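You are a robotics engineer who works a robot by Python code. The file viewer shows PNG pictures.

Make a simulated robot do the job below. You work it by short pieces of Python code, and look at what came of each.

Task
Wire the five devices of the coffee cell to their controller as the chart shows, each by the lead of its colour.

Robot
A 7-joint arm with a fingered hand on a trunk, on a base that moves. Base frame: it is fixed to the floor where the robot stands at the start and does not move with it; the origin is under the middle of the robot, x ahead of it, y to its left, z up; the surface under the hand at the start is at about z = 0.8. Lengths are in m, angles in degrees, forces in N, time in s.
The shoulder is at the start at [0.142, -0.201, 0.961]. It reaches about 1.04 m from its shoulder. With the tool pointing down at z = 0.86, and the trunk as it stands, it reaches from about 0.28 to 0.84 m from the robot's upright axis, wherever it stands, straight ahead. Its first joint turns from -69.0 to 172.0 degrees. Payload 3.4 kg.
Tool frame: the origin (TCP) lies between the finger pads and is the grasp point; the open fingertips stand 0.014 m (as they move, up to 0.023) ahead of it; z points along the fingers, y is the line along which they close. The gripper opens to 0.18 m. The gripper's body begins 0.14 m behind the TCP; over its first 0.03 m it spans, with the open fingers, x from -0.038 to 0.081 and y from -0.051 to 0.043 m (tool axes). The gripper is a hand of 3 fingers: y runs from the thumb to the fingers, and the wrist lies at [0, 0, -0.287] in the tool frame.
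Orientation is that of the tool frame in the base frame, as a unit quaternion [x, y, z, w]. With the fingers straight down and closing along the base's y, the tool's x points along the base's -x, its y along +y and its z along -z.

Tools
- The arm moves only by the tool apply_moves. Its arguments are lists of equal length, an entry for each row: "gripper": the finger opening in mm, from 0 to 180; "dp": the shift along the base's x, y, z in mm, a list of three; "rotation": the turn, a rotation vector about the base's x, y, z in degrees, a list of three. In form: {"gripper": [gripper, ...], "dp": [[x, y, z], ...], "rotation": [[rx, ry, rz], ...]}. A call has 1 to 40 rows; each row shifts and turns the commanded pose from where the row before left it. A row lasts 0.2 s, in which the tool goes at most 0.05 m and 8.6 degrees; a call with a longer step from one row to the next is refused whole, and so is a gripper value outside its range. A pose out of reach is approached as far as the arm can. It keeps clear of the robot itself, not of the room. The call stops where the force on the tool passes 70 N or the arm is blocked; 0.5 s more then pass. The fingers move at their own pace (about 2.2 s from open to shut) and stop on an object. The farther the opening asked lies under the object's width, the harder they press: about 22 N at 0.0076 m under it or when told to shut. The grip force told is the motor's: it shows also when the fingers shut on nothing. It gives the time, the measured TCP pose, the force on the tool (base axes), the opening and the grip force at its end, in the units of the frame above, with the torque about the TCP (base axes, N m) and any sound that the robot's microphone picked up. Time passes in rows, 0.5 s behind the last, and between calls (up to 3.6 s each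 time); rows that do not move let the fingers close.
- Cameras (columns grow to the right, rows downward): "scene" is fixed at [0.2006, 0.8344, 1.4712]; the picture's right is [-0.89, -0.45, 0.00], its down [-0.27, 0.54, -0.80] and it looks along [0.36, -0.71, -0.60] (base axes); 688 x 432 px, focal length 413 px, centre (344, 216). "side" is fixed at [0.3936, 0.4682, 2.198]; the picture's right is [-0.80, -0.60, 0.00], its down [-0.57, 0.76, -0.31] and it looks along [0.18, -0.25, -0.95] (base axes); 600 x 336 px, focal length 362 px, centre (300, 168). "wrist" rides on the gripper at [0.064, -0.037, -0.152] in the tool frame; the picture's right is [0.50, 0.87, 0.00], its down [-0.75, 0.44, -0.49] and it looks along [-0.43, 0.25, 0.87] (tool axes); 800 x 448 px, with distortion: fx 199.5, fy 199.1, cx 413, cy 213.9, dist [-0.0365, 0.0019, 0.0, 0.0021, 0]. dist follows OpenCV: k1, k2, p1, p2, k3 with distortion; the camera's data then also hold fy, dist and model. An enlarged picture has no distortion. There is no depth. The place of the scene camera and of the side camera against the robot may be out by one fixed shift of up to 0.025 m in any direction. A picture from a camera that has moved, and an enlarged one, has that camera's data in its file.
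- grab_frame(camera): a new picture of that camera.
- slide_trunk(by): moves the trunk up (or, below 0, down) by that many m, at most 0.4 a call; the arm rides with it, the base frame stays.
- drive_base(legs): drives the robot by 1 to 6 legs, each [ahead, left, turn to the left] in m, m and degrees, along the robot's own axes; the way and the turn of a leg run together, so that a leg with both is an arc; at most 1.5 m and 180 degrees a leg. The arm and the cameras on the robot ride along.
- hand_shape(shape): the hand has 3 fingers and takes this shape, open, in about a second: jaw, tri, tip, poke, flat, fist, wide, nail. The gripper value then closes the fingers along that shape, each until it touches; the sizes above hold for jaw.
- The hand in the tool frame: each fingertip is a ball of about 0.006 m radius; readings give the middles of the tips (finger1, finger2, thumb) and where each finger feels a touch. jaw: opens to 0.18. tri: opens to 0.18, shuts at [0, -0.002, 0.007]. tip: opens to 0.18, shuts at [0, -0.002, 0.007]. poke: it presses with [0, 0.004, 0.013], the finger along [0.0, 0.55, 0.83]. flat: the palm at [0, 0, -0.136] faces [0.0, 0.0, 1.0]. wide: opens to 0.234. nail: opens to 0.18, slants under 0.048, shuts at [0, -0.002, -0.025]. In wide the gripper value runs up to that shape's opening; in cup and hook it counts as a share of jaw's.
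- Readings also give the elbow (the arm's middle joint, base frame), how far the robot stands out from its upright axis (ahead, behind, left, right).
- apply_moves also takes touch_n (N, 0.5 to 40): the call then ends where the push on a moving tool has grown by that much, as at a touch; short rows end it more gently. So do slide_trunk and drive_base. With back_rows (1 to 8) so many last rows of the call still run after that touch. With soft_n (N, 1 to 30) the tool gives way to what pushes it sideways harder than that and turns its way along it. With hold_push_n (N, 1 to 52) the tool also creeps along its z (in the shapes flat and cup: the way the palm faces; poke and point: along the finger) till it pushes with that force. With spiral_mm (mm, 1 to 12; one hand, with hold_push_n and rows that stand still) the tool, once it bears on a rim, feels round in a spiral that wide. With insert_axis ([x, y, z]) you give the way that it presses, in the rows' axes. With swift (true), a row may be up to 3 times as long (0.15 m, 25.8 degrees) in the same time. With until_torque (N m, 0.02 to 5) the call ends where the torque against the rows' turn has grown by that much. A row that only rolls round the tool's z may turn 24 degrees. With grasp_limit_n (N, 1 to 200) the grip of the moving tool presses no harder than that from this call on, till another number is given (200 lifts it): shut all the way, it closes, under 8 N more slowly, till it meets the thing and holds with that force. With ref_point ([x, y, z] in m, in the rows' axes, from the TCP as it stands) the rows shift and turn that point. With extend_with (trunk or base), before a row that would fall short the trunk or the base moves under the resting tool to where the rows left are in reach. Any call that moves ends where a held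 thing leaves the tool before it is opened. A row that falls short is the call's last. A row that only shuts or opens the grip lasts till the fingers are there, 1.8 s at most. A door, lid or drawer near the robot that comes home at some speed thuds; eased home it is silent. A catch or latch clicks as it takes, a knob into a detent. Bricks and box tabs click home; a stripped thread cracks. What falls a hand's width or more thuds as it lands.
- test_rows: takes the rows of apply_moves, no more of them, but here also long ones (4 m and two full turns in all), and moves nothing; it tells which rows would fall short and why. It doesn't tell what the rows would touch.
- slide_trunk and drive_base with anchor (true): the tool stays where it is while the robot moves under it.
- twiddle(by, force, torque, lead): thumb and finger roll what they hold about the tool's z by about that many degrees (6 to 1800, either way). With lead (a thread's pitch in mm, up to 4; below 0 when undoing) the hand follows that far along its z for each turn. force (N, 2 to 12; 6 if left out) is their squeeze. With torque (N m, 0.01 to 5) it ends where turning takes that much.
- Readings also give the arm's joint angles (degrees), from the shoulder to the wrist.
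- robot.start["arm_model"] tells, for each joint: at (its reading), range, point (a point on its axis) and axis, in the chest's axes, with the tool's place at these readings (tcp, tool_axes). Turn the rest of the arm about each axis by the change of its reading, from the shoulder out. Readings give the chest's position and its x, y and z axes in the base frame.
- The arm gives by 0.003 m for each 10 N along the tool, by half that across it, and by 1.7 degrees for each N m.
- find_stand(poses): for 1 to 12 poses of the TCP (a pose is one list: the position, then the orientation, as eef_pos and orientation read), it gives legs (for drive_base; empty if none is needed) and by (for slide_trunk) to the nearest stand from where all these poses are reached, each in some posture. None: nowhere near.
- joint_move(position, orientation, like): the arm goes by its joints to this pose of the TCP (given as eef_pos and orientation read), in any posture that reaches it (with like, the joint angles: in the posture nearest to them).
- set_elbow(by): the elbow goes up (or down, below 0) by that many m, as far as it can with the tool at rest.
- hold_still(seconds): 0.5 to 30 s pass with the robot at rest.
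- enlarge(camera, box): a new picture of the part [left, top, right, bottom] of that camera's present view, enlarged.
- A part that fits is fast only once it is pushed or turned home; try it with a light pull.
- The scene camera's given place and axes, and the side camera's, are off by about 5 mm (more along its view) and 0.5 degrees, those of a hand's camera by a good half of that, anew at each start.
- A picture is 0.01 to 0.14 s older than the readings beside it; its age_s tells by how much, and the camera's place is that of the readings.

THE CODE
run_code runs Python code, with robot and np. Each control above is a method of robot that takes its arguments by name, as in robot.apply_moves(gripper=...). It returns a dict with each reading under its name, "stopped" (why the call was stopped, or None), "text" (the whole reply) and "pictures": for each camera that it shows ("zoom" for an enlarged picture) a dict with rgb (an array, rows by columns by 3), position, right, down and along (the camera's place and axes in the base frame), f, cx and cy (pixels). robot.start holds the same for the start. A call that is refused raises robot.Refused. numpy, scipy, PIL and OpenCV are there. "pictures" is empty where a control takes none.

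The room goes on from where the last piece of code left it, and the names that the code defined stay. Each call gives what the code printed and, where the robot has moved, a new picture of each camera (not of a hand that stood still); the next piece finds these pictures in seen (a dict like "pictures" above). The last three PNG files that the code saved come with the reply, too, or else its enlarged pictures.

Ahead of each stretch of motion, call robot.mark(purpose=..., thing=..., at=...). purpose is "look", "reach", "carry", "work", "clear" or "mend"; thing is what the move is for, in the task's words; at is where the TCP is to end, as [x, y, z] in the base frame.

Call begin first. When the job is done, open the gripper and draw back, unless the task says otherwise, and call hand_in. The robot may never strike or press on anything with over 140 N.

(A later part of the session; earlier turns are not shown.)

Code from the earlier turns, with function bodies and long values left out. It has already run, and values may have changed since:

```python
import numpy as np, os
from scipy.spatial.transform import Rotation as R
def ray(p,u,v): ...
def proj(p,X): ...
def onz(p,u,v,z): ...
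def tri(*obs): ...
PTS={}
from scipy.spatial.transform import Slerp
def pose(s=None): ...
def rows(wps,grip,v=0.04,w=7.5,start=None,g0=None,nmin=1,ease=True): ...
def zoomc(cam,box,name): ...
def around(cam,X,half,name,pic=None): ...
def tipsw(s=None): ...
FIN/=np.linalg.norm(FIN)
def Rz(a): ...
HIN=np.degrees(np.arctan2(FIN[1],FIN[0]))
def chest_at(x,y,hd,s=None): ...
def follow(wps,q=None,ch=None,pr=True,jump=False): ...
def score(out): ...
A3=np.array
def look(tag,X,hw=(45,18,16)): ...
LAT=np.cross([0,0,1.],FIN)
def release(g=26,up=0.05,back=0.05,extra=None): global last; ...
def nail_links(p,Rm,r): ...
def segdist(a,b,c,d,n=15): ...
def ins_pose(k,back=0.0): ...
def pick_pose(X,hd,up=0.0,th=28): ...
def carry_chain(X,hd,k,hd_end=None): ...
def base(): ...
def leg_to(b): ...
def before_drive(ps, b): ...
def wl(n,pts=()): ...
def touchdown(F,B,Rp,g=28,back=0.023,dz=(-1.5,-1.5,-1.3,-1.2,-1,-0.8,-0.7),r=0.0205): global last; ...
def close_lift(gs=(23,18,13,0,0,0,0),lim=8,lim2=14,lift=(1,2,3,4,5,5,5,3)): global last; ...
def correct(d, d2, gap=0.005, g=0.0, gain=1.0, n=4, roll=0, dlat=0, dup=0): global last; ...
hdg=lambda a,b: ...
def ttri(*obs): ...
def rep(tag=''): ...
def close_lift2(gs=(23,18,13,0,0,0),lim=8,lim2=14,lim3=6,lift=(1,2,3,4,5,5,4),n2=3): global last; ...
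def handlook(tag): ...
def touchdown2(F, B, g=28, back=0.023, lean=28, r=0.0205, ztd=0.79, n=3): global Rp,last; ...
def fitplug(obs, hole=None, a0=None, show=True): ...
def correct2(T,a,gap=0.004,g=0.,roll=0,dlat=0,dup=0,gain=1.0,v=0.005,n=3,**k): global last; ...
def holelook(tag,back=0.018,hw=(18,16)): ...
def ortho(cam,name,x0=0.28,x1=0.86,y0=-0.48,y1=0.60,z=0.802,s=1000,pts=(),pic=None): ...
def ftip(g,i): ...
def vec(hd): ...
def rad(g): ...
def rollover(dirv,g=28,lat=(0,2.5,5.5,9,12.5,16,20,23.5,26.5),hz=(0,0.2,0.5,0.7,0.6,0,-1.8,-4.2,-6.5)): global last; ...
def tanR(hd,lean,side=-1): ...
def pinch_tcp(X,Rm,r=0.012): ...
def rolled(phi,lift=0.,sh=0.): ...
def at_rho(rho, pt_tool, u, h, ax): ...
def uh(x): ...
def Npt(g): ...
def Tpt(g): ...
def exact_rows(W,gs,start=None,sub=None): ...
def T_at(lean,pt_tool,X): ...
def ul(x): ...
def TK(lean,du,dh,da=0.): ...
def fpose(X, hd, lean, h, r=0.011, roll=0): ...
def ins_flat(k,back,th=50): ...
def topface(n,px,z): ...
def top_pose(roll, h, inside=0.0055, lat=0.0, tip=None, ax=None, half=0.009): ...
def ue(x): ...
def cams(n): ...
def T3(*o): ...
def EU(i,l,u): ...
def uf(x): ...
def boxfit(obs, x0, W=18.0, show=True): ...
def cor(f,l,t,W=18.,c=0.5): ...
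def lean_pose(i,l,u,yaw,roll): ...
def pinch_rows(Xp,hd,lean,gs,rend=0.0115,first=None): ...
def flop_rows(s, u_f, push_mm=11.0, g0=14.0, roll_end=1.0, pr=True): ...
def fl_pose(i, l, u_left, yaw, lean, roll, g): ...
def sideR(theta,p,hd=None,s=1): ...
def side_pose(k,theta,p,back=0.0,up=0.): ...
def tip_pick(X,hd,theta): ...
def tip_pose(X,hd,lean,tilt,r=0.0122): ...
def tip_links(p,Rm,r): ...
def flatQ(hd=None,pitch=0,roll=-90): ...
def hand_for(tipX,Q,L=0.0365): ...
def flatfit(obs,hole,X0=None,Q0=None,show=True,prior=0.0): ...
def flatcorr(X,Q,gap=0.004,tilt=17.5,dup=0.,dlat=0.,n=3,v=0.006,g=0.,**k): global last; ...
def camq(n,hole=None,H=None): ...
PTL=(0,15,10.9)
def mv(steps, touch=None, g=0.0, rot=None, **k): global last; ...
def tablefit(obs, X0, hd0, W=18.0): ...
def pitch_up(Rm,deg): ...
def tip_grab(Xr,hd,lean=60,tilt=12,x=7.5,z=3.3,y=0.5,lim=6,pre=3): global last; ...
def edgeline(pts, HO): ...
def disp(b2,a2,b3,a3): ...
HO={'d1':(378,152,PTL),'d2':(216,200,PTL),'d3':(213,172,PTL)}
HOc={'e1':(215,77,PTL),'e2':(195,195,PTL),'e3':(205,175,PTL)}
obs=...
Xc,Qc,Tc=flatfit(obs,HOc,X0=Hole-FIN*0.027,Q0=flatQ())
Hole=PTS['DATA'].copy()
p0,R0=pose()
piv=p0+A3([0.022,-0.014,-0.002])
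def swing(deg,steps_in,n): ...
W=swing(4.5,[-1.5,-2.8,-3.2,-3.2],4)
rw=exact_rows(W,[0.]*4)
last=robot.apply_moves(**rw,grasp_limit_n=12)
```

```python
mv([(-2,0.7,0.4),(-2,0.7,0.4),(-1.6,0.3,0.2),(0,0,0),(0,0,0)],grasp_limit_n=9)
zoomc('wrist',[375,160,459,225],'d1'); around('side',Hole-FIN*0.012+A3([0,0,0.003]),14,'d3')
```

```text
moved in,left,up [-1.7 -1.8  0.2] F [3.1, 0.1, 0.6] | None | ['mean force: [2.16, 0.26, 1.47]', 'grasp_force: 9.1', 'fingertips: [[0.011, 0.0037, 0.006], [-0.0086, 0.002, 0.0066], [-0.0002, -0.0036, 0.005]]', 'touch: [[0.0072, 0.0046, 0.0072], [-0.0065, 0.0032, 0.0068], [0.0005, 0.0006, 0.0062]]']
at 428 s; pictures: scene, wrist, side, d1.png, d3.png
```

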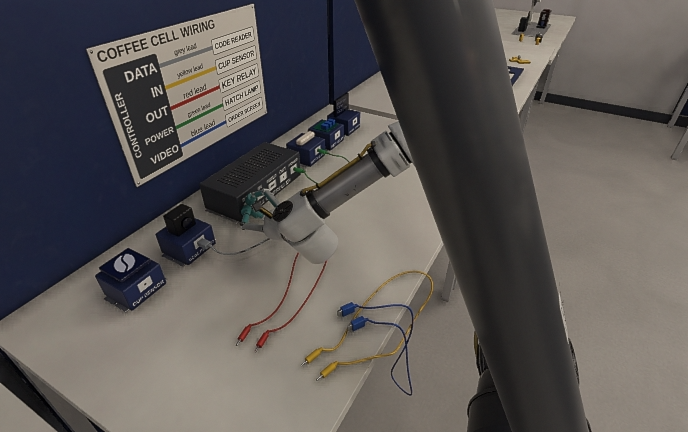

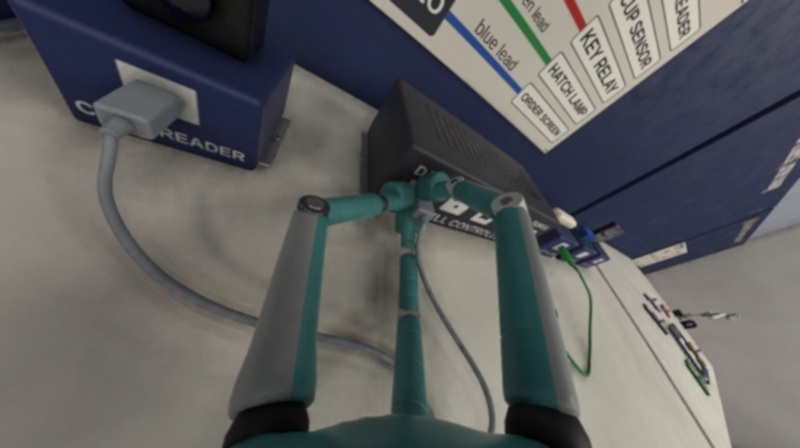

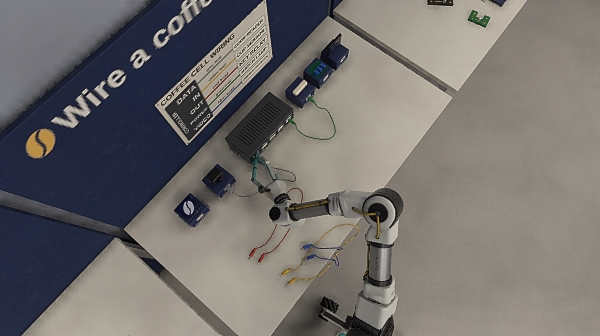

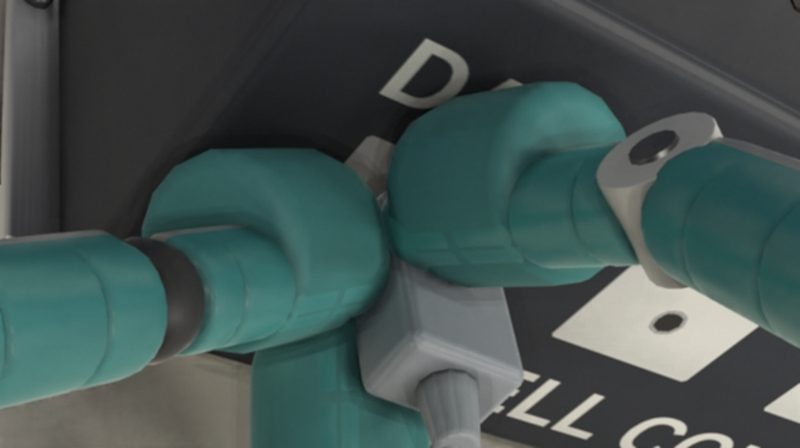

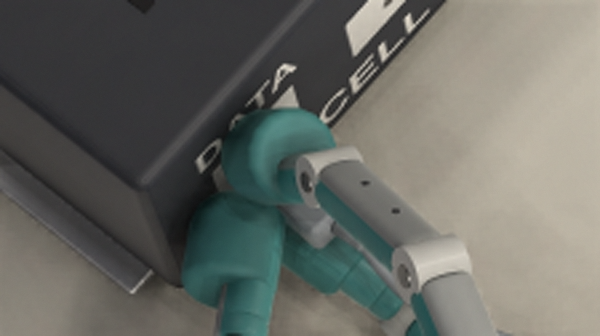

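```python
mv([(1.5,0,-0.3),(1.5,0,-0.3),(1.5,0,0),(1.5,0,0),(1.5,0,0),(1.5,0,0),(1.2,0,0),(1.0,0,0)],22,grasp_limit_n=18)
print(last['moment'])
zoomc('wrist',[375,160,459,225],'d1'); around('side',Hole-FIN*0.012+A3([0,0,0.003]),14,'d3')
```

```text
moved in,left,up [6.6 3.1 3.3] F [-3.5, 2.6, 3.3] | stopped in row 8: the held thing left the tool; the commanded pose is now the measured one | ['grasp_force: 18.3', 'fingertips: [[0.006, 0.0042, 0.004], [-0.007, -0.0006, 0.0071], [0.0004, -0.0005, 0.004]]']
[-0.02, -0.02, -0.02]
at 432 s; pictures: scene, wrist, side, d1.png, d3.png
```

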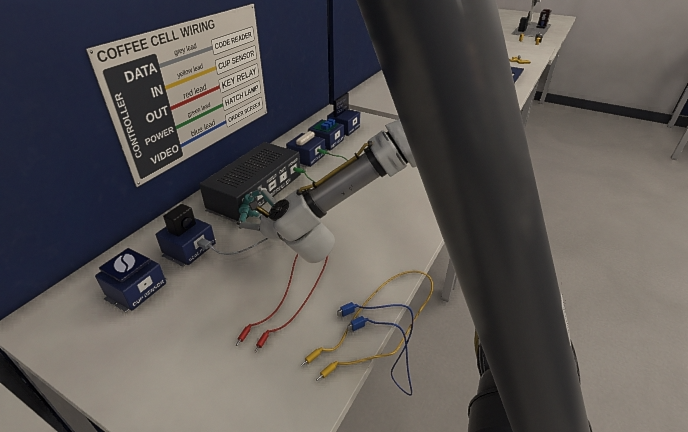

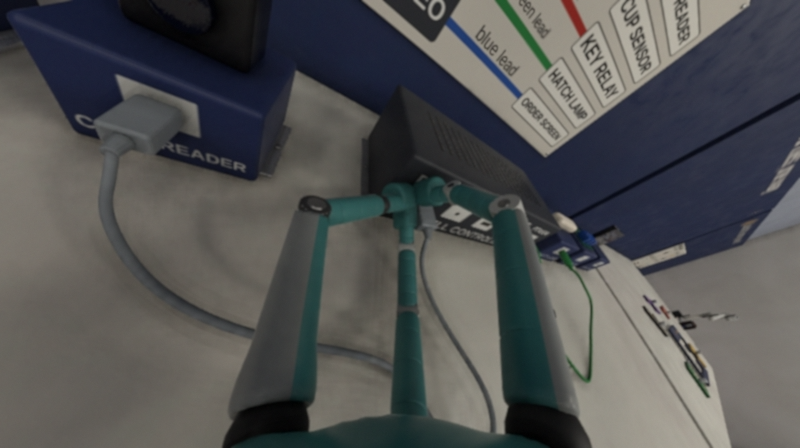

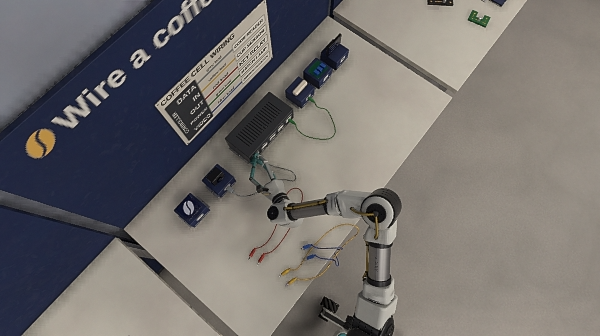

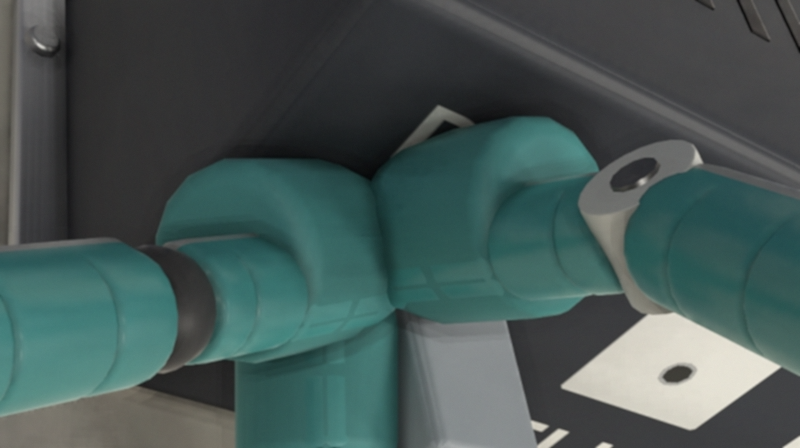

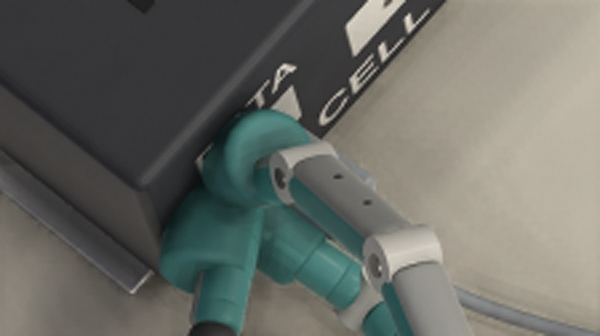

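```python
p0,R0=pose()
robot.mark(purpose="mend",thing="grey lead's plug in DATA, fingers slid off",at=[float(x) for x in p0+A3([-0.03,0.012,0.008])])
rw=rows([(p0+A3([-0.006,0.004,0.001]),R0),(p0+A3([-0.03,0.012,0.008]),R0)],0,v=0.012)
last=robot.apply_moves(**rw,grasp_limit_n=6); rep('back')
```

```text
back None [0.7616, 0.2105, 0.8517] [0.5, 0.1, 0.0] ['clock: 434.1', 'opening: 0.0', 'grasp_force: 6.3', 'fingertips: [[0.0065, 0.0045, 0.0053], [-0.0077, 0.0009, 0.0097], [0.0003, -0.0005, 0.0066]]']
at 434 s; pictures: scene, wrist, side
```

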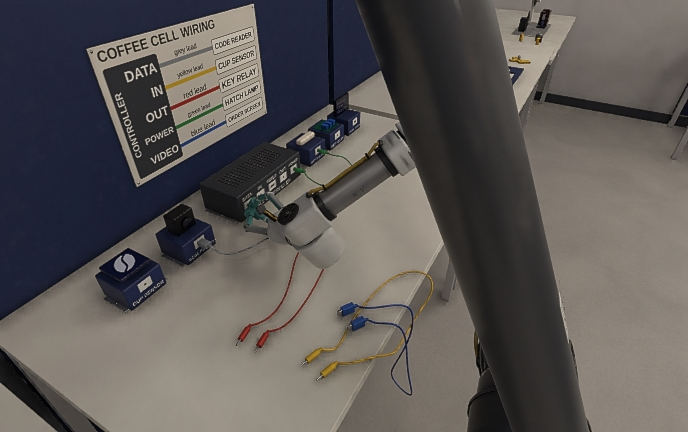

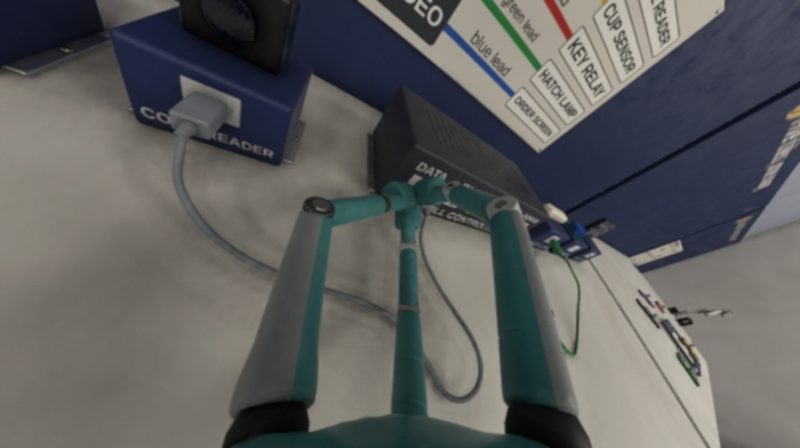

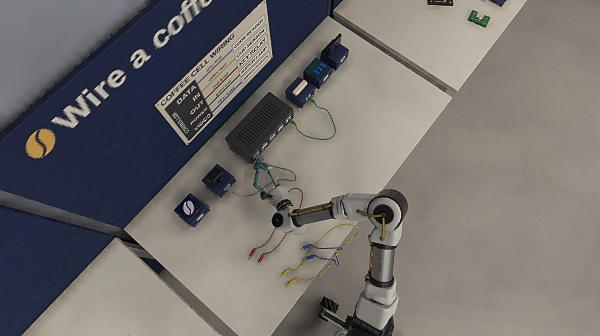

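```python
look('d',Hole-FIN*0.012+A3([0,0,0.003]),hw=(42,17,14))
```

```text
at 434 s; pictures: d1.png, d2.png, d3.png
```

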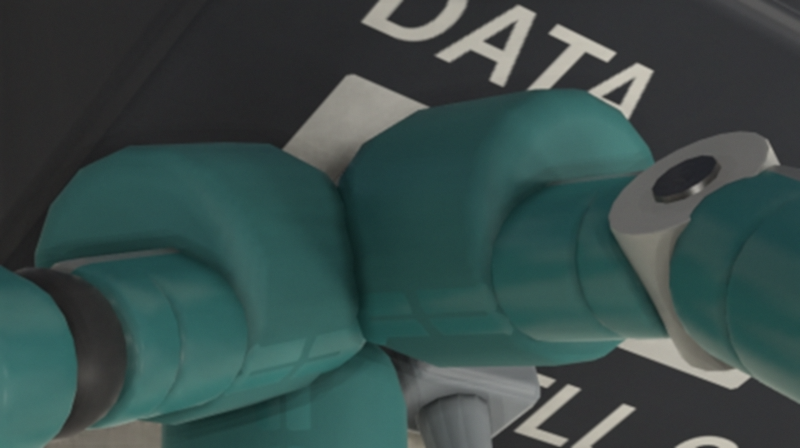

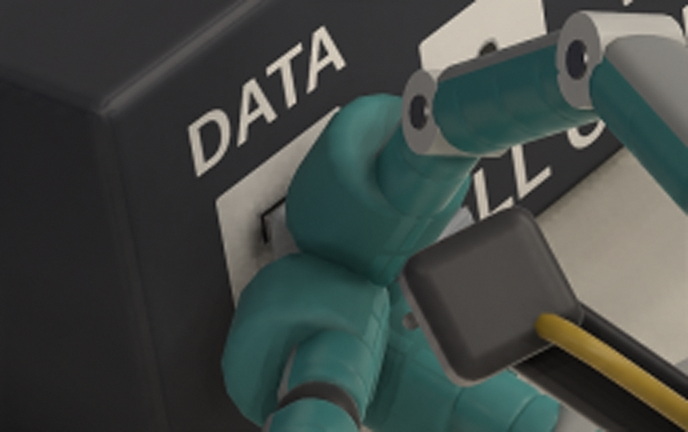

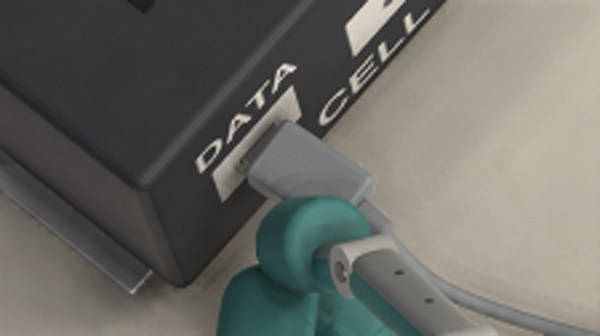

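```python
HO={'d1':(351,74,PTL),'d2':(216,200,PTL),'d3':(213,172,PTL)}
obs=[('d3',250,174,cor(1,-1,1)),('d3',287,122,cor(1,-1,-1)),('d3',372,180,cor(0,-1,-1)),('d1',540,398,cor(0,-1,-1)),('d1',456,412,(0,0,0)),('d2',466,210,cor(0,-1,-1))]
X,Q,T=flatfit(obs,HO,X0=Hole-FIN*0.032,Q0=flatQ(HIN+5,3,-90),prior=6)
print('rear',((X-Hole)@FIN*1000).round(1),((X-Hole)@LAT*1000).round(1),((X-Hole)[2]*1000).round(1))
Xp=X+Q[:,0]*0.006
p0,R0=pose()
pk=tip_pose(Xp,HIN+2,60,0,r=0.0165); hv=tip_pose(Xp+A3([-0.004,0,0.016]),HIN+2,60,0,r=0.024)
sl=Slerp([0,1],R.from_matrix([R0,hv[1]]))
W=[(p0+A3([-0.004,0.002,0.016]),sl(0.15).as_matrix()),(A3([0.757,0.198,0.882]),sl(0.6).as_matrix()),hv]
for a,b in W: print(a.round(3),np.round(tip_links(a,b,0.02)[:,0],3).tolist())
o=follow(W+[pk]); rw=rows(W,34,v=0.012,w=7.5,g0=10); print(len(rw['dp']),rw['gripper'],robot.test_rows(**rw)['text'][:50])
```

```text
tip in,left,up [5.7 1.1 0.4] yaw 4.8 pitch 2.7 roll -91.6 rms 0.25 | moved in hand [ 1.3 -1.9 -1.4] [-1.6  0.2 -0.3]
res [0.6 0.4 0.4 0.3 0.5 0.6]
rear -30.6 -1.9 -1.4
[0.758 0.212 0.868] [[0.763, 0.198, 0.881], [0.753, 0.206, 0.849], [0.77, 0.229, 0.868]]
[0.757 0.198 0.882] [[0.759, 0.177, 0.883], [0.754, 0.206, 0.863], [0.771, 0.208, 0.893]]
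[0.777 0.184 0.867] [[0.776, 0.167, 0.855], [0.776, 0.202, 0.855], [0.791, 0.184, 0.881]]
[   4.  122.   13.  117. -146.   58.   21.] err 0.0 margin 18 elbow [0.26 0.13 1.15] wrist [0.51 0.31 0.97]
[  18.  104.   13.  109. -124.   50.   20.] err 0.0 margin 25 elbow [0.21 0.07 1.06] wrist [0.51 0.25 1.02]
[  20.   91.   14.   99. -109.   43.   25.] err 0.0 margin 39 elbow [0.2  0.06 0.97] wrist [0.53 0.19 1.01]
[  19.   91.   13.   99. -111.   41.   27.] err 0.0 margin 45 elbow [0.2  0.06 0.97] wrist [0.53 0.19 0.99]
15 [11.6, 13.2, 14.8, 16.4, 18.0, 19.6, 21.200000000000003, 22.8, 24.4, 26.0, 27.6, 29.200000000000003, 30.8, 32.400000000000006, 34.0] every row is in reach
fingertips at the last pose,
at 434 s; pictures: scene, wrist, side
```

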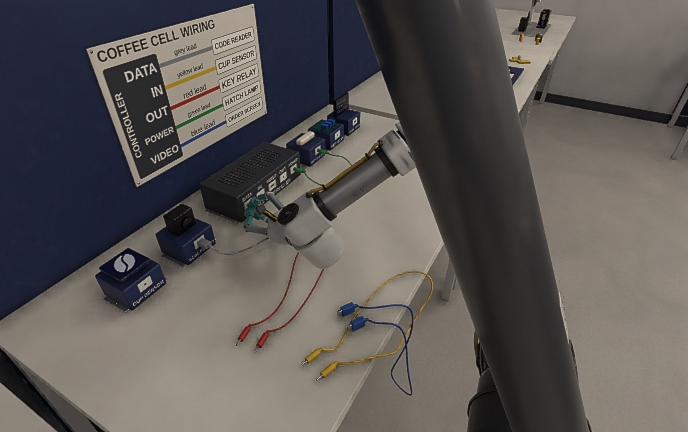

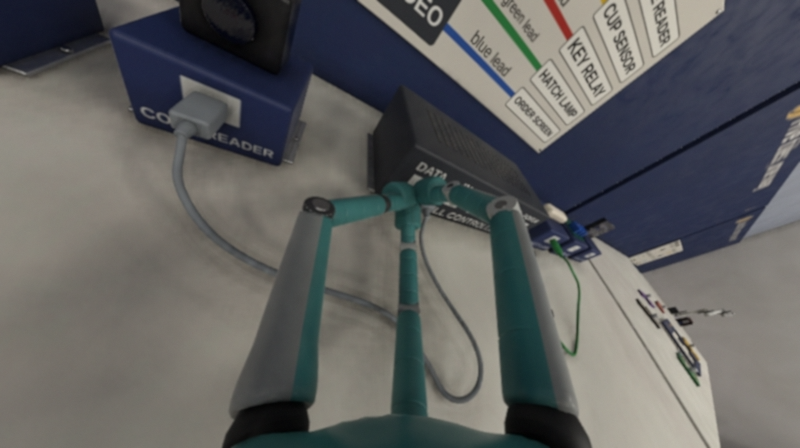

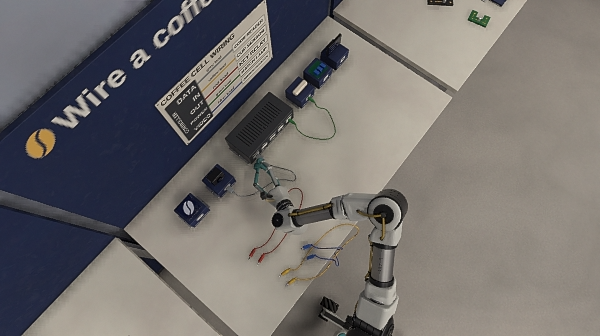

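```python
Xp=X+Q[:,0]*0.0045
hv=tip_pose(Xp+A3([-0.005,0,0.013]),HIN+2,63,0,r=0.0205)
sl=Slerp([0,1],R.from_matrix([R0,hv[1]]))
W=[(p0+A3([-0.004,0.002,0.016]),sl(0.15).as_matrix()),(A3([0.757,0.198,0.878]),sl(0.6).as_matrix()),hv]
rw=rows(W,28,v=0.012,w=7.5); rw['gripper'][:4]=[10.]*4
robot.mark(purpose="reach",thing="grey lead's plug in DATA, by its narrow sides",at=[float(x) for x in tip_pose(Xp,HIN+2,63,0,r=0.0165)[0]])
last=robot.apply_moves(**rw,grasp_limit_n=200); rep('above')
```

```text
above None [0.7732, 0.184, 0.8616] [0.2, -1.0, 0.2] ['clock: 437.8', 'opening: 0.0272', 'grasp_force: 0.0', 'fingertips: [[0.0181, 0.0101, 0.0074], [-0.0182, 0.0102, 0.0078], [0.0, -0.0202, 0.008]]']
at 438 s; pictures: scene, wrist, side
```

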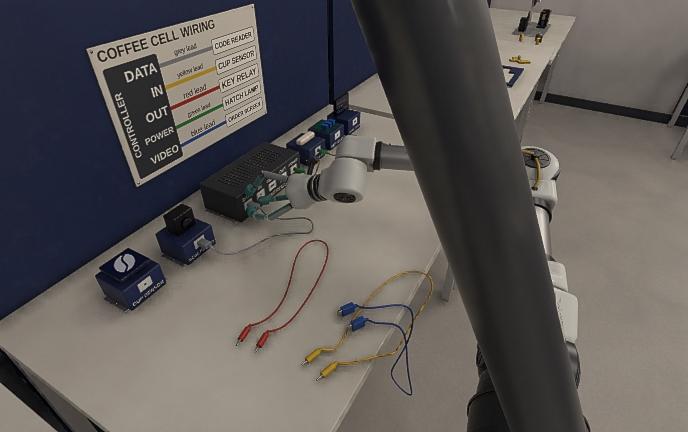

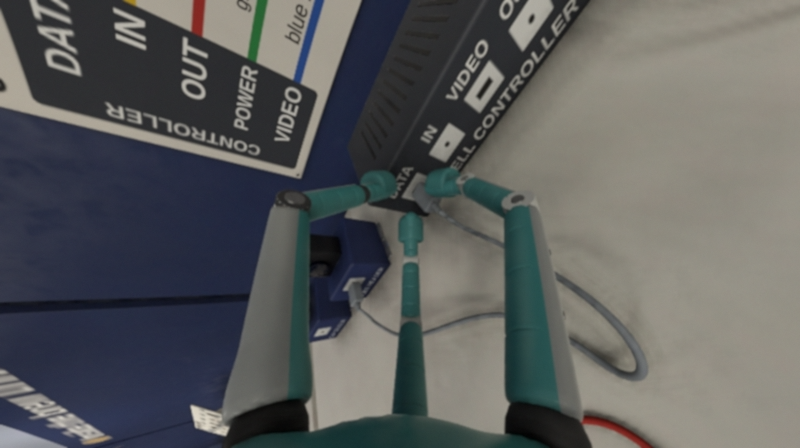

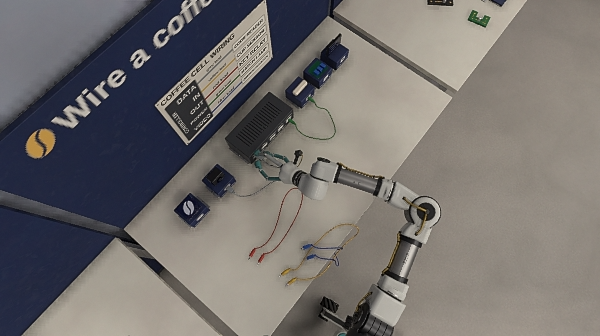

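```python
look('d',Hole-FIN*0.018+A3([0,0,0.003]),hw=(42,17,14))
```

```text
at 438 s; pictures: d1.png, d2.png, d3.png
```

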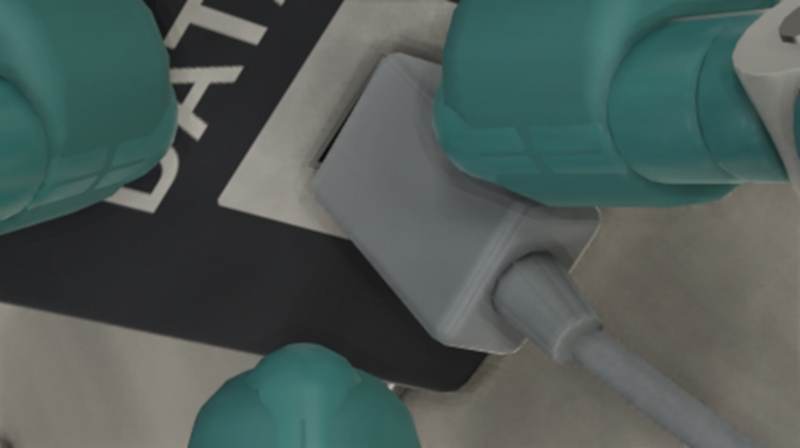

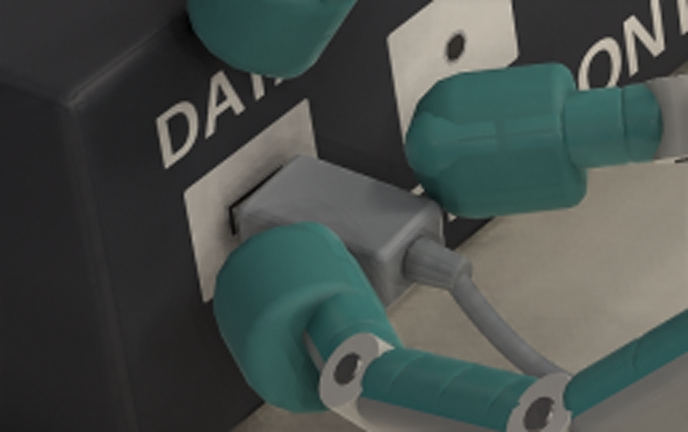

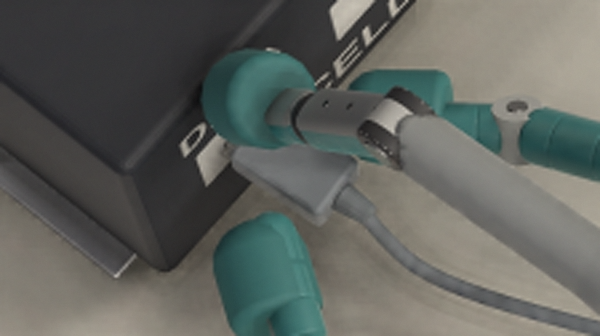

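```python
obs=[('d1',314,182,cor(1,-1,1)),('d1',390,54,cor(1,-1,-1)),('d1',442,345,cor(0,-1,1)),('d1',524,203,cor(0,-1,-1)),('d1',600,217,cor(0,1,-1)),('d1',510,353,cor(0,1,1)),
('d2',238,216,cor(1,-1,1)),('d2',300,156,cor(1,-1,-1)),('d2',382,258,cor(0,-1,1)),('d2',437,207,cor(0,-1,-1)),('d2',390,306,cor(0,1,1)),
('d3',233,163,cor(1,-1,1)),('d3',318,214,cor(0,-1,1)),('d3',355,163,cor(0,-1,-1))]
Xb,Qb=boxfit(obs,(X,HIN+4,2,-90))
for t in tipsw(): print((Qb.T@(t-Xb)*1000).round(1))
HO={'d1':(218,203,PTL),'d2':(184,191,PTL),'d3':(196,158,PTL)}
X,Q,T=flatfit(obs,HO,X0=Xb,Q0=Qb)
print(ttri(('d2',425,145),('d3',362,92))); print(tipsw()[0])
```

```text
rear [-30.2, 14.6, -42.2] [0.7741 0.1807 0.8368] yaw 5.5 pitch 3.3 roll -90.9 rms 0.43 cam shifts [ 0.3  1.8 -1.2 -0.5  3.1 -1. ]
[  0.9 -12.2 -15. ]
[  3.4 -12.3  21.2]
[ 17.8 -38.2   1.8]
tip in,left,up [6.1 0.8 0. ] yaw 5.5 pitch 3.4 roll -90.9 rms 0.43 | moved in hand [-0.8  2.7 -0.1] [-0.1 -0.1 -0. ]
res [1.6 0.7 0.4 0.7 0.8 0.4 0.7 0.4 0.7 0.7 0.9 0.9 0.6 0.6]
tool [23.4 13.5 21.8] radial 27.0 [1.4, 1.4] world [0.7863 0.1605 0.8397]
[0.7863 0.1605 0.8397]
[0.7751 0.1659 0.8492]
at 438 s; pictures: none, as the robot has not moved
```

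```python
mv([(0.6,-1.5,-4),(0.6,-0.8,-5),(0.4,0,-3),(0,0,-1.2),(0,0,-0.3),(0,0,0),(0,0,0)],g=[28.,28.,28.,24.,17.,17.,17.],grasp_limit_n=8)
for t in tipsw(): print((Qb.T@(t-Xb)*1000).round(1))
zoomc('wrist',[375,160,459,225],'d1'); around('scene',Hole-FIN*0.018+A3([0,0,0.003]),17,'d2'); around('side',Hole-FIN*0.018+A3([0,0,0.003]),14,'d3')
```

```text
moved in,left,up [  0.8  -3.5 -12.1] F [0.7, 0.0, -0.2] | None | ['mean force: [-0.3, -0.05, 0.19]', 'grasp_force: 0.1', 'fingertips: [[0.0138, 0.0083, 0.008], [-0.0133, 0.0095, 0.0076], [0.0004, -0.0152, 0.0069]]', 'touch: [[0.0091, 0.0081, 0.0081], [-0.0089, 0.0094, 0.0078], -]']
[  2.4  -1.3 -14.1]
[ 3.1 -0.8 13. ]
[ 14.1 -22.3  -1.7]
at 441 s; pictures: scene, wrist, side, d1.png, d2.png, d3.png
```

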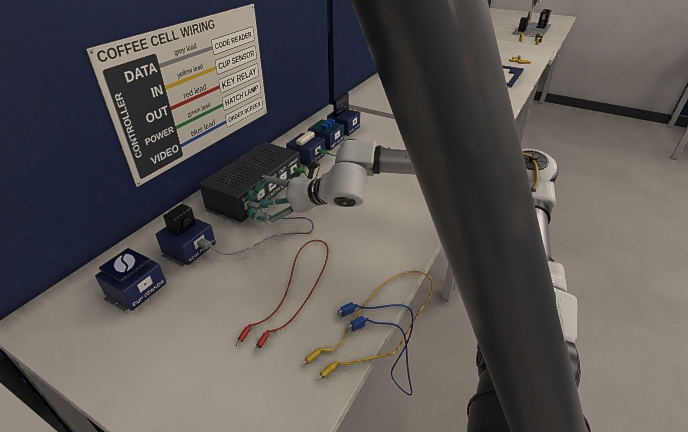

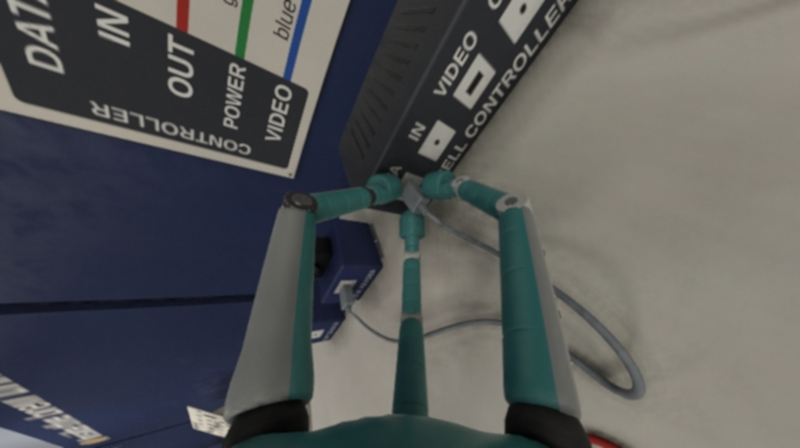

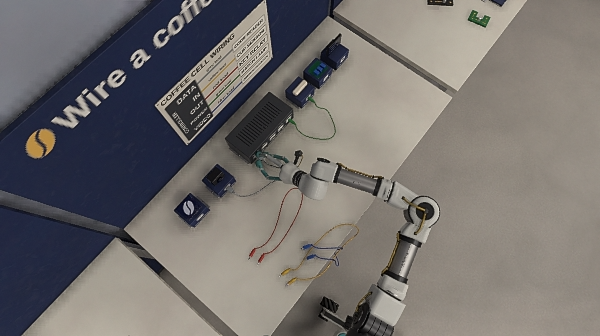

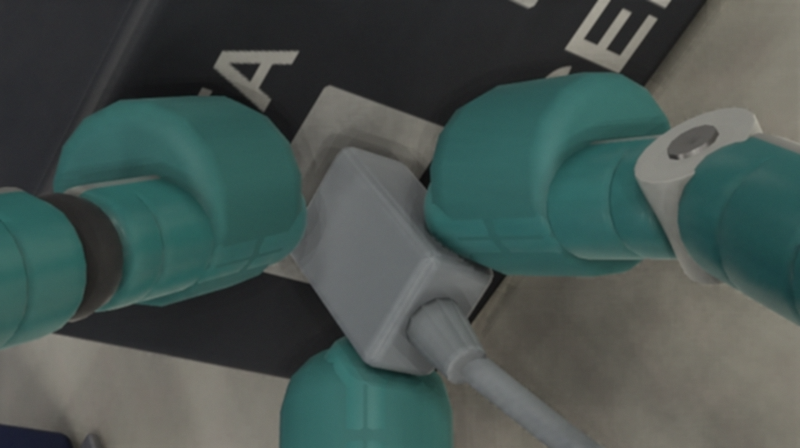

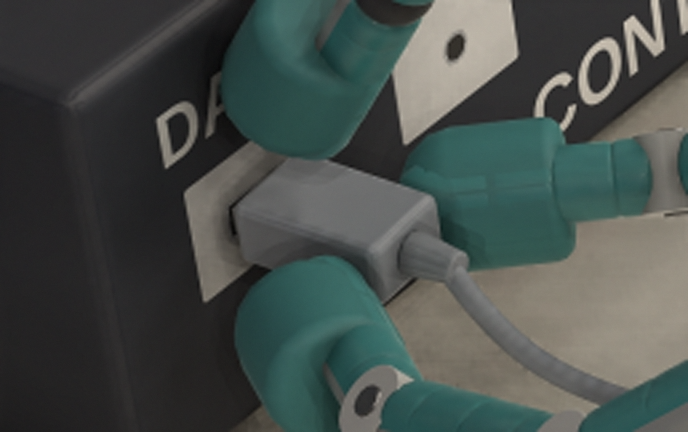

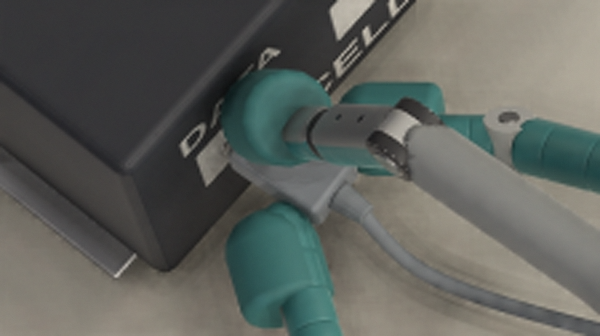

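```python
p0,R0=pose()
robot.mark(purpose="work",thing="grey lead's other plug into DATA",at=[float(x) for x in p0+FIN*0.006])
st=[(0,0.3,0.2),(0.4,0.7,0.5),(1,0.7,0.4),(1.3,0,0),(1.5,0,0),(1.5,0,0),(1.5,0,0),(1.3,0,0),(1.0,0,0)]
mv(st,20,g=9.,rot=[[0,0,-0.8],[0,0,-1.2],[0,0,-1.0]]+[[0,0,0]]*6,grasp_limit_n=20)
zoomc('wrist',[375,160,459,225],'d1'); around('scene',Hole-FIN*0.018+A3([0,0,0.003]),17,'d2'); around('side',Hole-FIN*0.018+A3([0,0,0.003]),14,'d3')
```

```text
moved in,left,up [ 5.9  4.1 -0.1] F [-12.6, -0.6, 1.2] | None | ['grasp_force: 16.8', 'fingertips: [[0.0122, 0.0028, 0.0061], [-0.0117, 0.0054, 0.0056], [0.0002, -0.0008, 0.0023]]', 'touch: [[0.0098, 0.0033, 0.0062], [-0.0084, 0.0053, 0.0058], [-0.0004, 0.0019, 0.0042]]', 'heard: snap']
at 443 s; pictures: scene, wrist, side, d1.png, d2.png, d3.png
```

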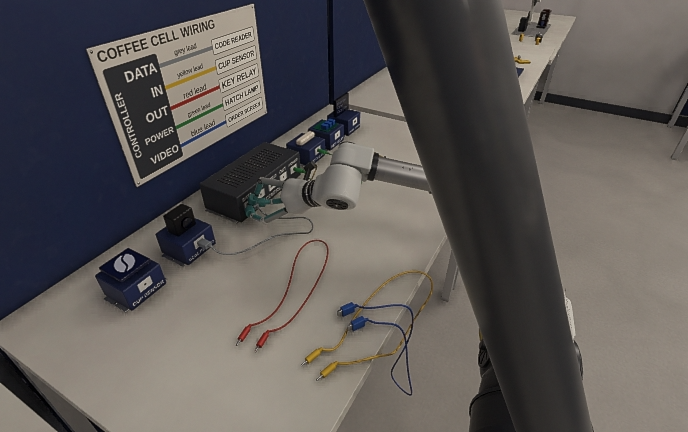

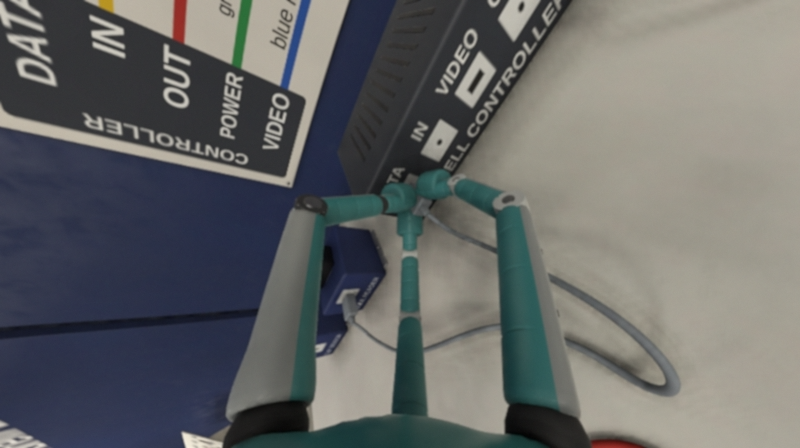

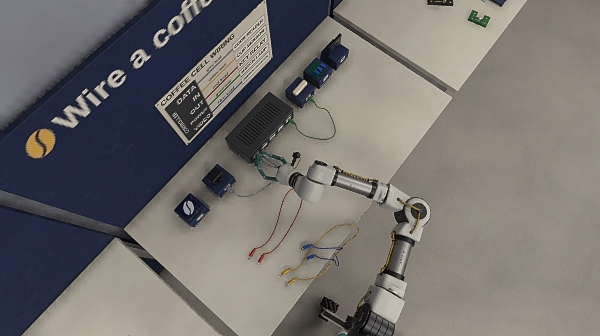

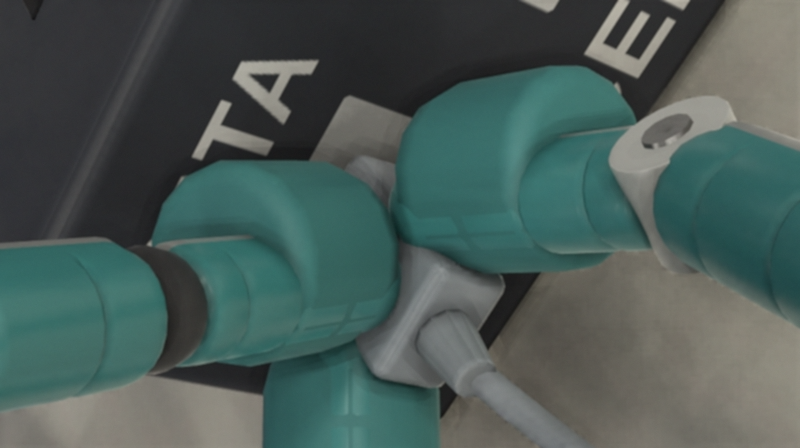

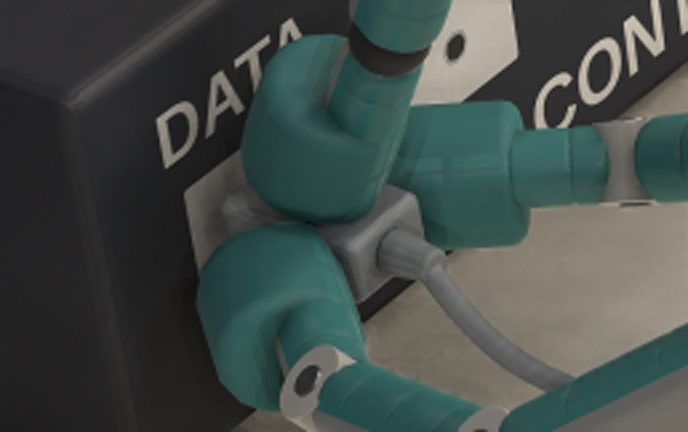

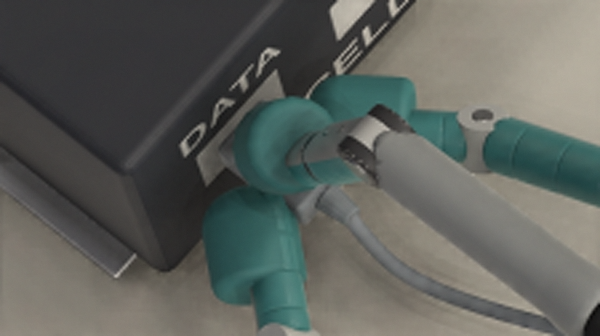

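```python
mv([(-2.5,0,0.2),(-2.5,0,0.2),(-2,0,0),(-1.2,0,0),(0,0,0),(0,0,0)],g=9.,grasp_limit_n=10)
zoomc('wrist',[375,160,459,225],'d1'); around('scene',Hole-FIN*0.018+A3([0,0,0.003]),17,'d2')
ortho('scene','o1',x0=0.2,x1=0.9,y0=-0.1,y1=0.6)
```

```text
moved in,left,up [-3.9 -1.  -0.5] F [2.8, 0.2, -2.2] | None | ['mean force: [2.25, 0.27, -2.27]', 'grasp_force: 10.2', 'fingertips: [[0.0128, 0.0025, 0.0057], [-0.0134, 0.0037, 0.0068], [0.0002, -0.0044, 0.004]]', 'touch: [[0.0088, 0.0027, 0.0056], [-0.0085, 0.0045, 0.007], [0.0001, 0.0, 0.006]]']
at 445 s; pictures: scene, wrist, side, d1.png, d2.png, o1.png
```

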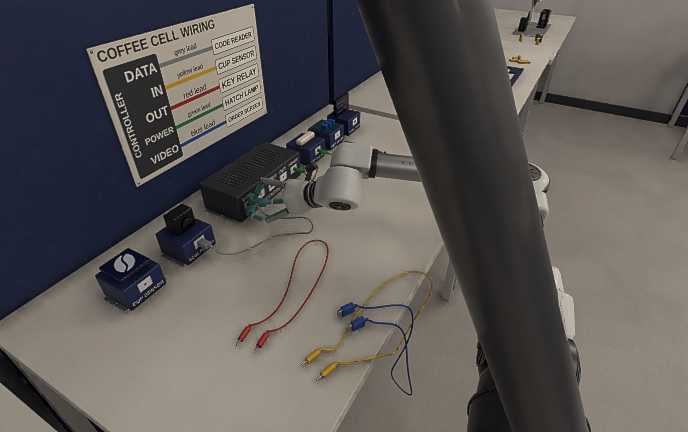

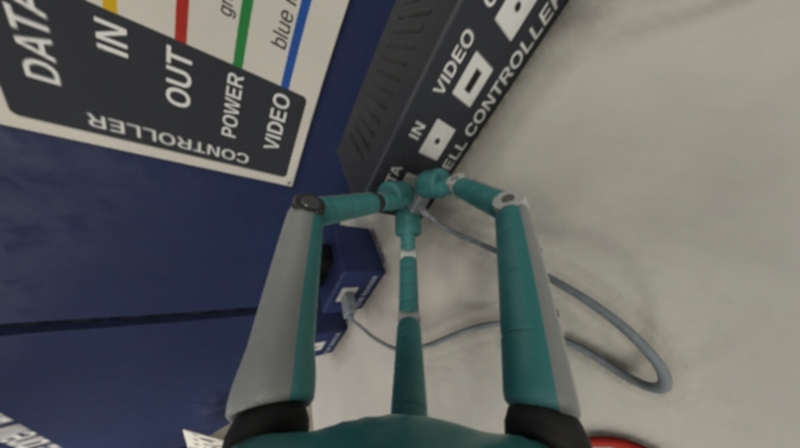

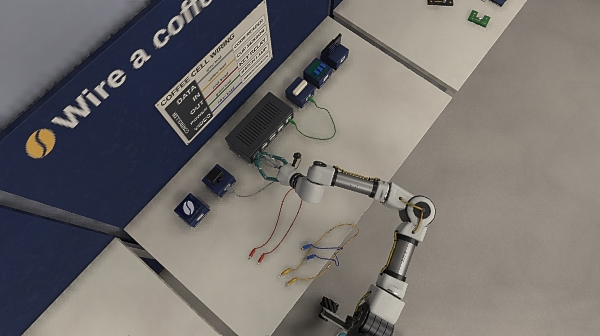

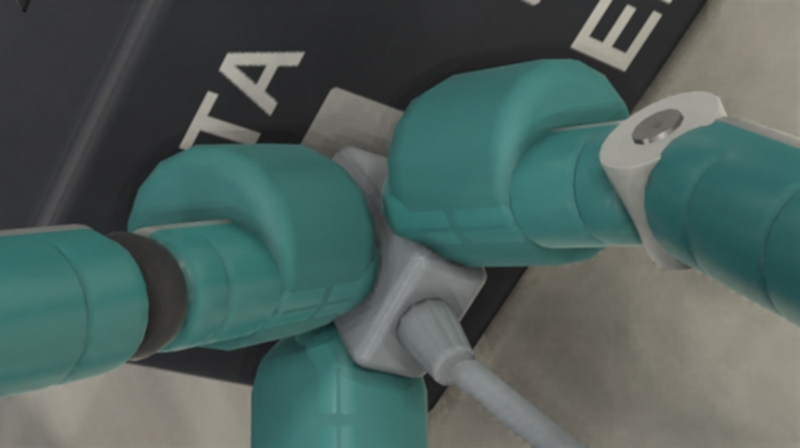

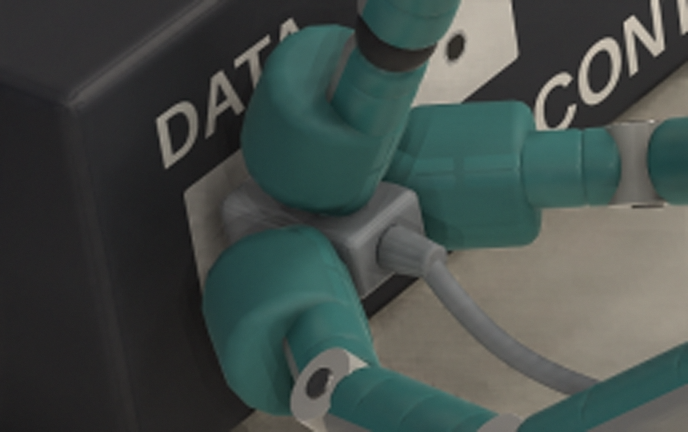

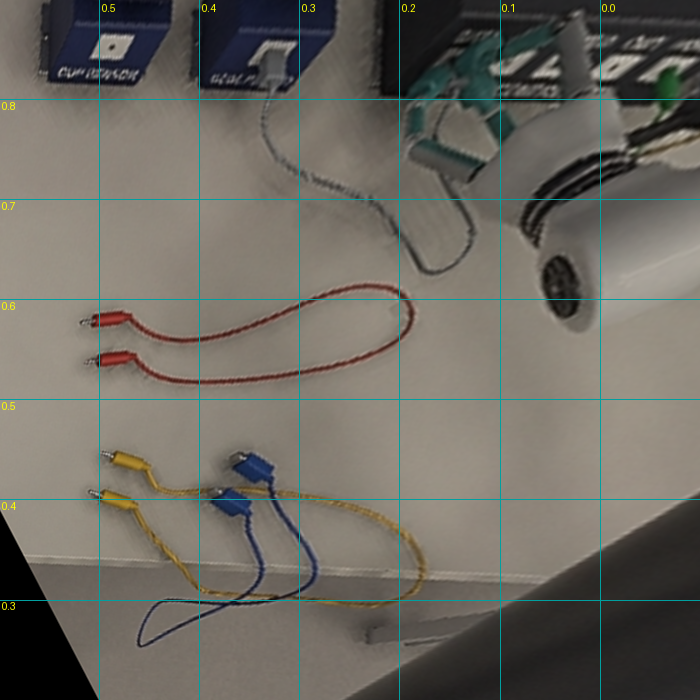

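```python
around('scene',A3([0.41,0.355,0.81]),30,'d2'); around('side',A3([0.41,0.355,0.81]),24,'d3'); zoomc('scene',[290,255,490,410],'e2')
```

```text
at 445 s; pictures: d2.png, d3.png, e2.png
```

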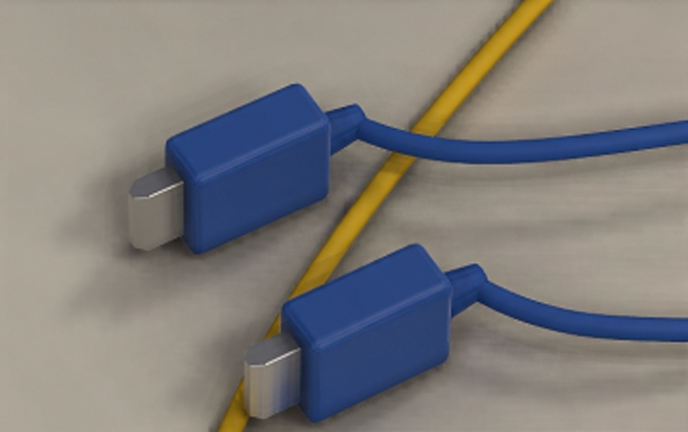

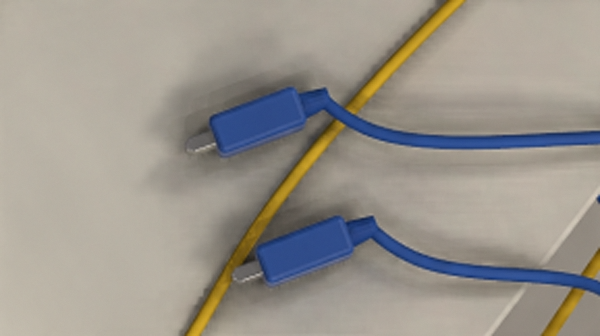

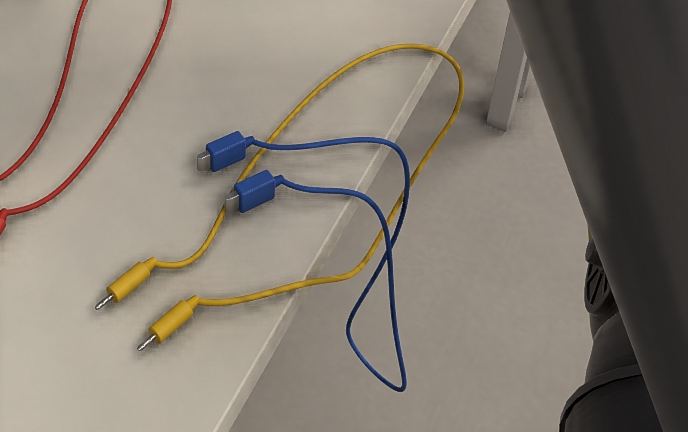

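```python
def tr2(a,b): return tri((cams('d2'),*a),(cams('d3'),*b))[0]
for nm,pts in (('B1',[((167,138),(210,118)),((196,175),(222,152)),((299,84),(293,87)),((330,118),(305,118))]),('B2',[((282,305),(255,248)),((310,343),(268,283)),((419,244),(340,216)),((452,281),(353,248))])):
    P=np.array([tr2(*x) for x in pts]); Fa=(P[0]+P[1])/2; Ra=(P[2]+P[3])/2
    print(nm,'len',np.linalg.norm(Fa-Ra).round(4),'thick',np.linalg.norm(P[0]-P[1]).round(4),np.linalg.norm(P[2]-P[3]).round(4),'hd',round(hdg(Fa,Ra),1),'rear',Ra.round(4),'front',Fa.round(4))
    if nm=='B1': XB1,hB1=A3([Ra[0],Ra[1],0.8105]),hdg(Fa,Ra)
    else: XB2,hB2=A3([Ra[0],Ra[1],0.8105]),hdg(Fa,Ra)
c=cams('d2')
for top,bot in (((196,175),(197,253)),):
    Pt=onz(c,*top,0.821); o,d=ray(c,*bot); t=((Pt-o)[:2]@d[:2])/(d[:2]@d[:2]); print('height',0.821-(o+d*t)[2])
# loop bottom
zoomc('side',[290,215,390,290],'e3')
pkB=tip_pose(XB1+vec(hB1)[0]*0.007+A3([0,0,0.003]),hB1,60,12)
def ins_side(k,back,dz=0.,pit=-13): return hand_for(PTS[k]-FIN*back+A3([0,0,dz]),flatQ(HIN,pit,-90))
Wc=[pkB,(pkB[0]+A3([0,0,0.06]),pkB[1]),hand_for(A3([0.56,0.12,0.93]),flatQ(25,-4,-30)),hand_for(A3([0.68,-0.2,0.92]),flatQ(5,-10,-70)),ins_side('SCREEN',0.035,0.018),ins_side('SCREEN',-0.0095,-0.006)]
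res=[]
for bx in (-0.02,-0.1,-0.18):
  for by in (-0.15,-0.05,0.05,0.15,0.25):
    for bh in (-20,0,20):
        ch=chest_at(bx,by,bh); o=follow(Wc,q=[20,91,14,99,-109,43,25],ch=ch,pr=False,jump=True); res.append((round(score(o),1),round(score(o[:2]),1),bx,by,bh,o[0][0].round(0).tolist(),o[-1][0].round(0).tolist()))
res.sort(reverse=True)
for r in res[:10]: print(r)
```

```text
B1 len 0.027 thick 0.0109 0.0101 hd 58.0 rear [0.4226 0.3407 0.8186] front [0.4369 0.3636 0.8201]
B2 len 0.0275 thick 0.011 0.0102 hd 57.7 rear [0.3886 0.3629 0.8187] front [0.4033 0.3862 0.8199]
height 0.020891025970914634
(np.float64(13.9), np.float64(34.6), -0.18, 0.25, -20, [87.0, 13.0, -59.0, 102.0, -99.0, 59.0, -16.0], [118.0, 28.0, -95.0, 51.0, -148.0, 33.0, -32.0])
(np.float64(12.8), np.float64(23.9), -0.18, 0.15, -20, [93.0, 2.0, -67.0, 96.0, -105.0, 53.0, -6.0], [125.0, 23.0, -109.0, 62.0, -150.0, 44.0, -13.0])
(np.float64(12.5), np.float64(12.5), -0.18, 0.05, -20, [101.0, -10.0, -76.0, 85.0, -106.0, 45.0, 1.0], [129.0, 14.0, -114.0, 67.0, -148.0, 53.0, -4.0])
(np.float64(11.9), np.float64(13.5), -0.1, 0.05, -20, [100.0, -8.0, -75.0, 100.0, -118.0, 50.0, 18.0], [133.0, 24.0, -115.0, 88.0, -152.0, 64.0, 1.0])
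(np.float64(10.6), np.float64(21.9), -0.1, -0.05, 0, [98.0, 0.0, -70.0, 104.0, -131.0, 59.0, 31.0], [138.0, 45.0, -119.0, 106.0, -153.0, 80.0, 4.0])
(np.float64(10.0), np.float64(18.7), -0.02, -0.05, 0, [103.0, -3.0, -74.0, 113.0, -136.0, 65.0, 46.0], [142.0, 51.0, -120.0, 122.0, -154.0, 89.0, 7.0])
(np.float64(9.8), np.float64(26.4), -0.18, 0.25, 0, [76.0, 38.0, -42.0, 118.0, -101.0, 62.0, -8.0], [100.0, 63.0, -66.0, 70.0, -154.0, 40.0, -42.0])
(np.float64(9.7), np.float64(15.0), -0.18, 0.25, 20, [48.0, 72.0, -15.0, 129.0, -91.0, 48.0, -8.0], [59.0, 96.0, -39.0, 75.0, -149.0, 32.0, -30.0])
(np.float64(9.6), np.float64(12.2), -0.02, 0.05, -20, [101.0, -10.0, -76.0, 113.0, -127.0, 57.0, 33.0], [136.0, 33.0, -115.0, 106.0, -154.0, 72.0, 4.0])
(np.float64(9.5), np.float64(9.5), -0.1, -0.15, 0, [107.0, -13.0, -78.0, 86.0, -129.0, 50.0, 35.0], [140.0, 29.0, -122.0, 102.0, -146.0, 86.0, 13.0])
at 445 s; pictures: e3.png
```

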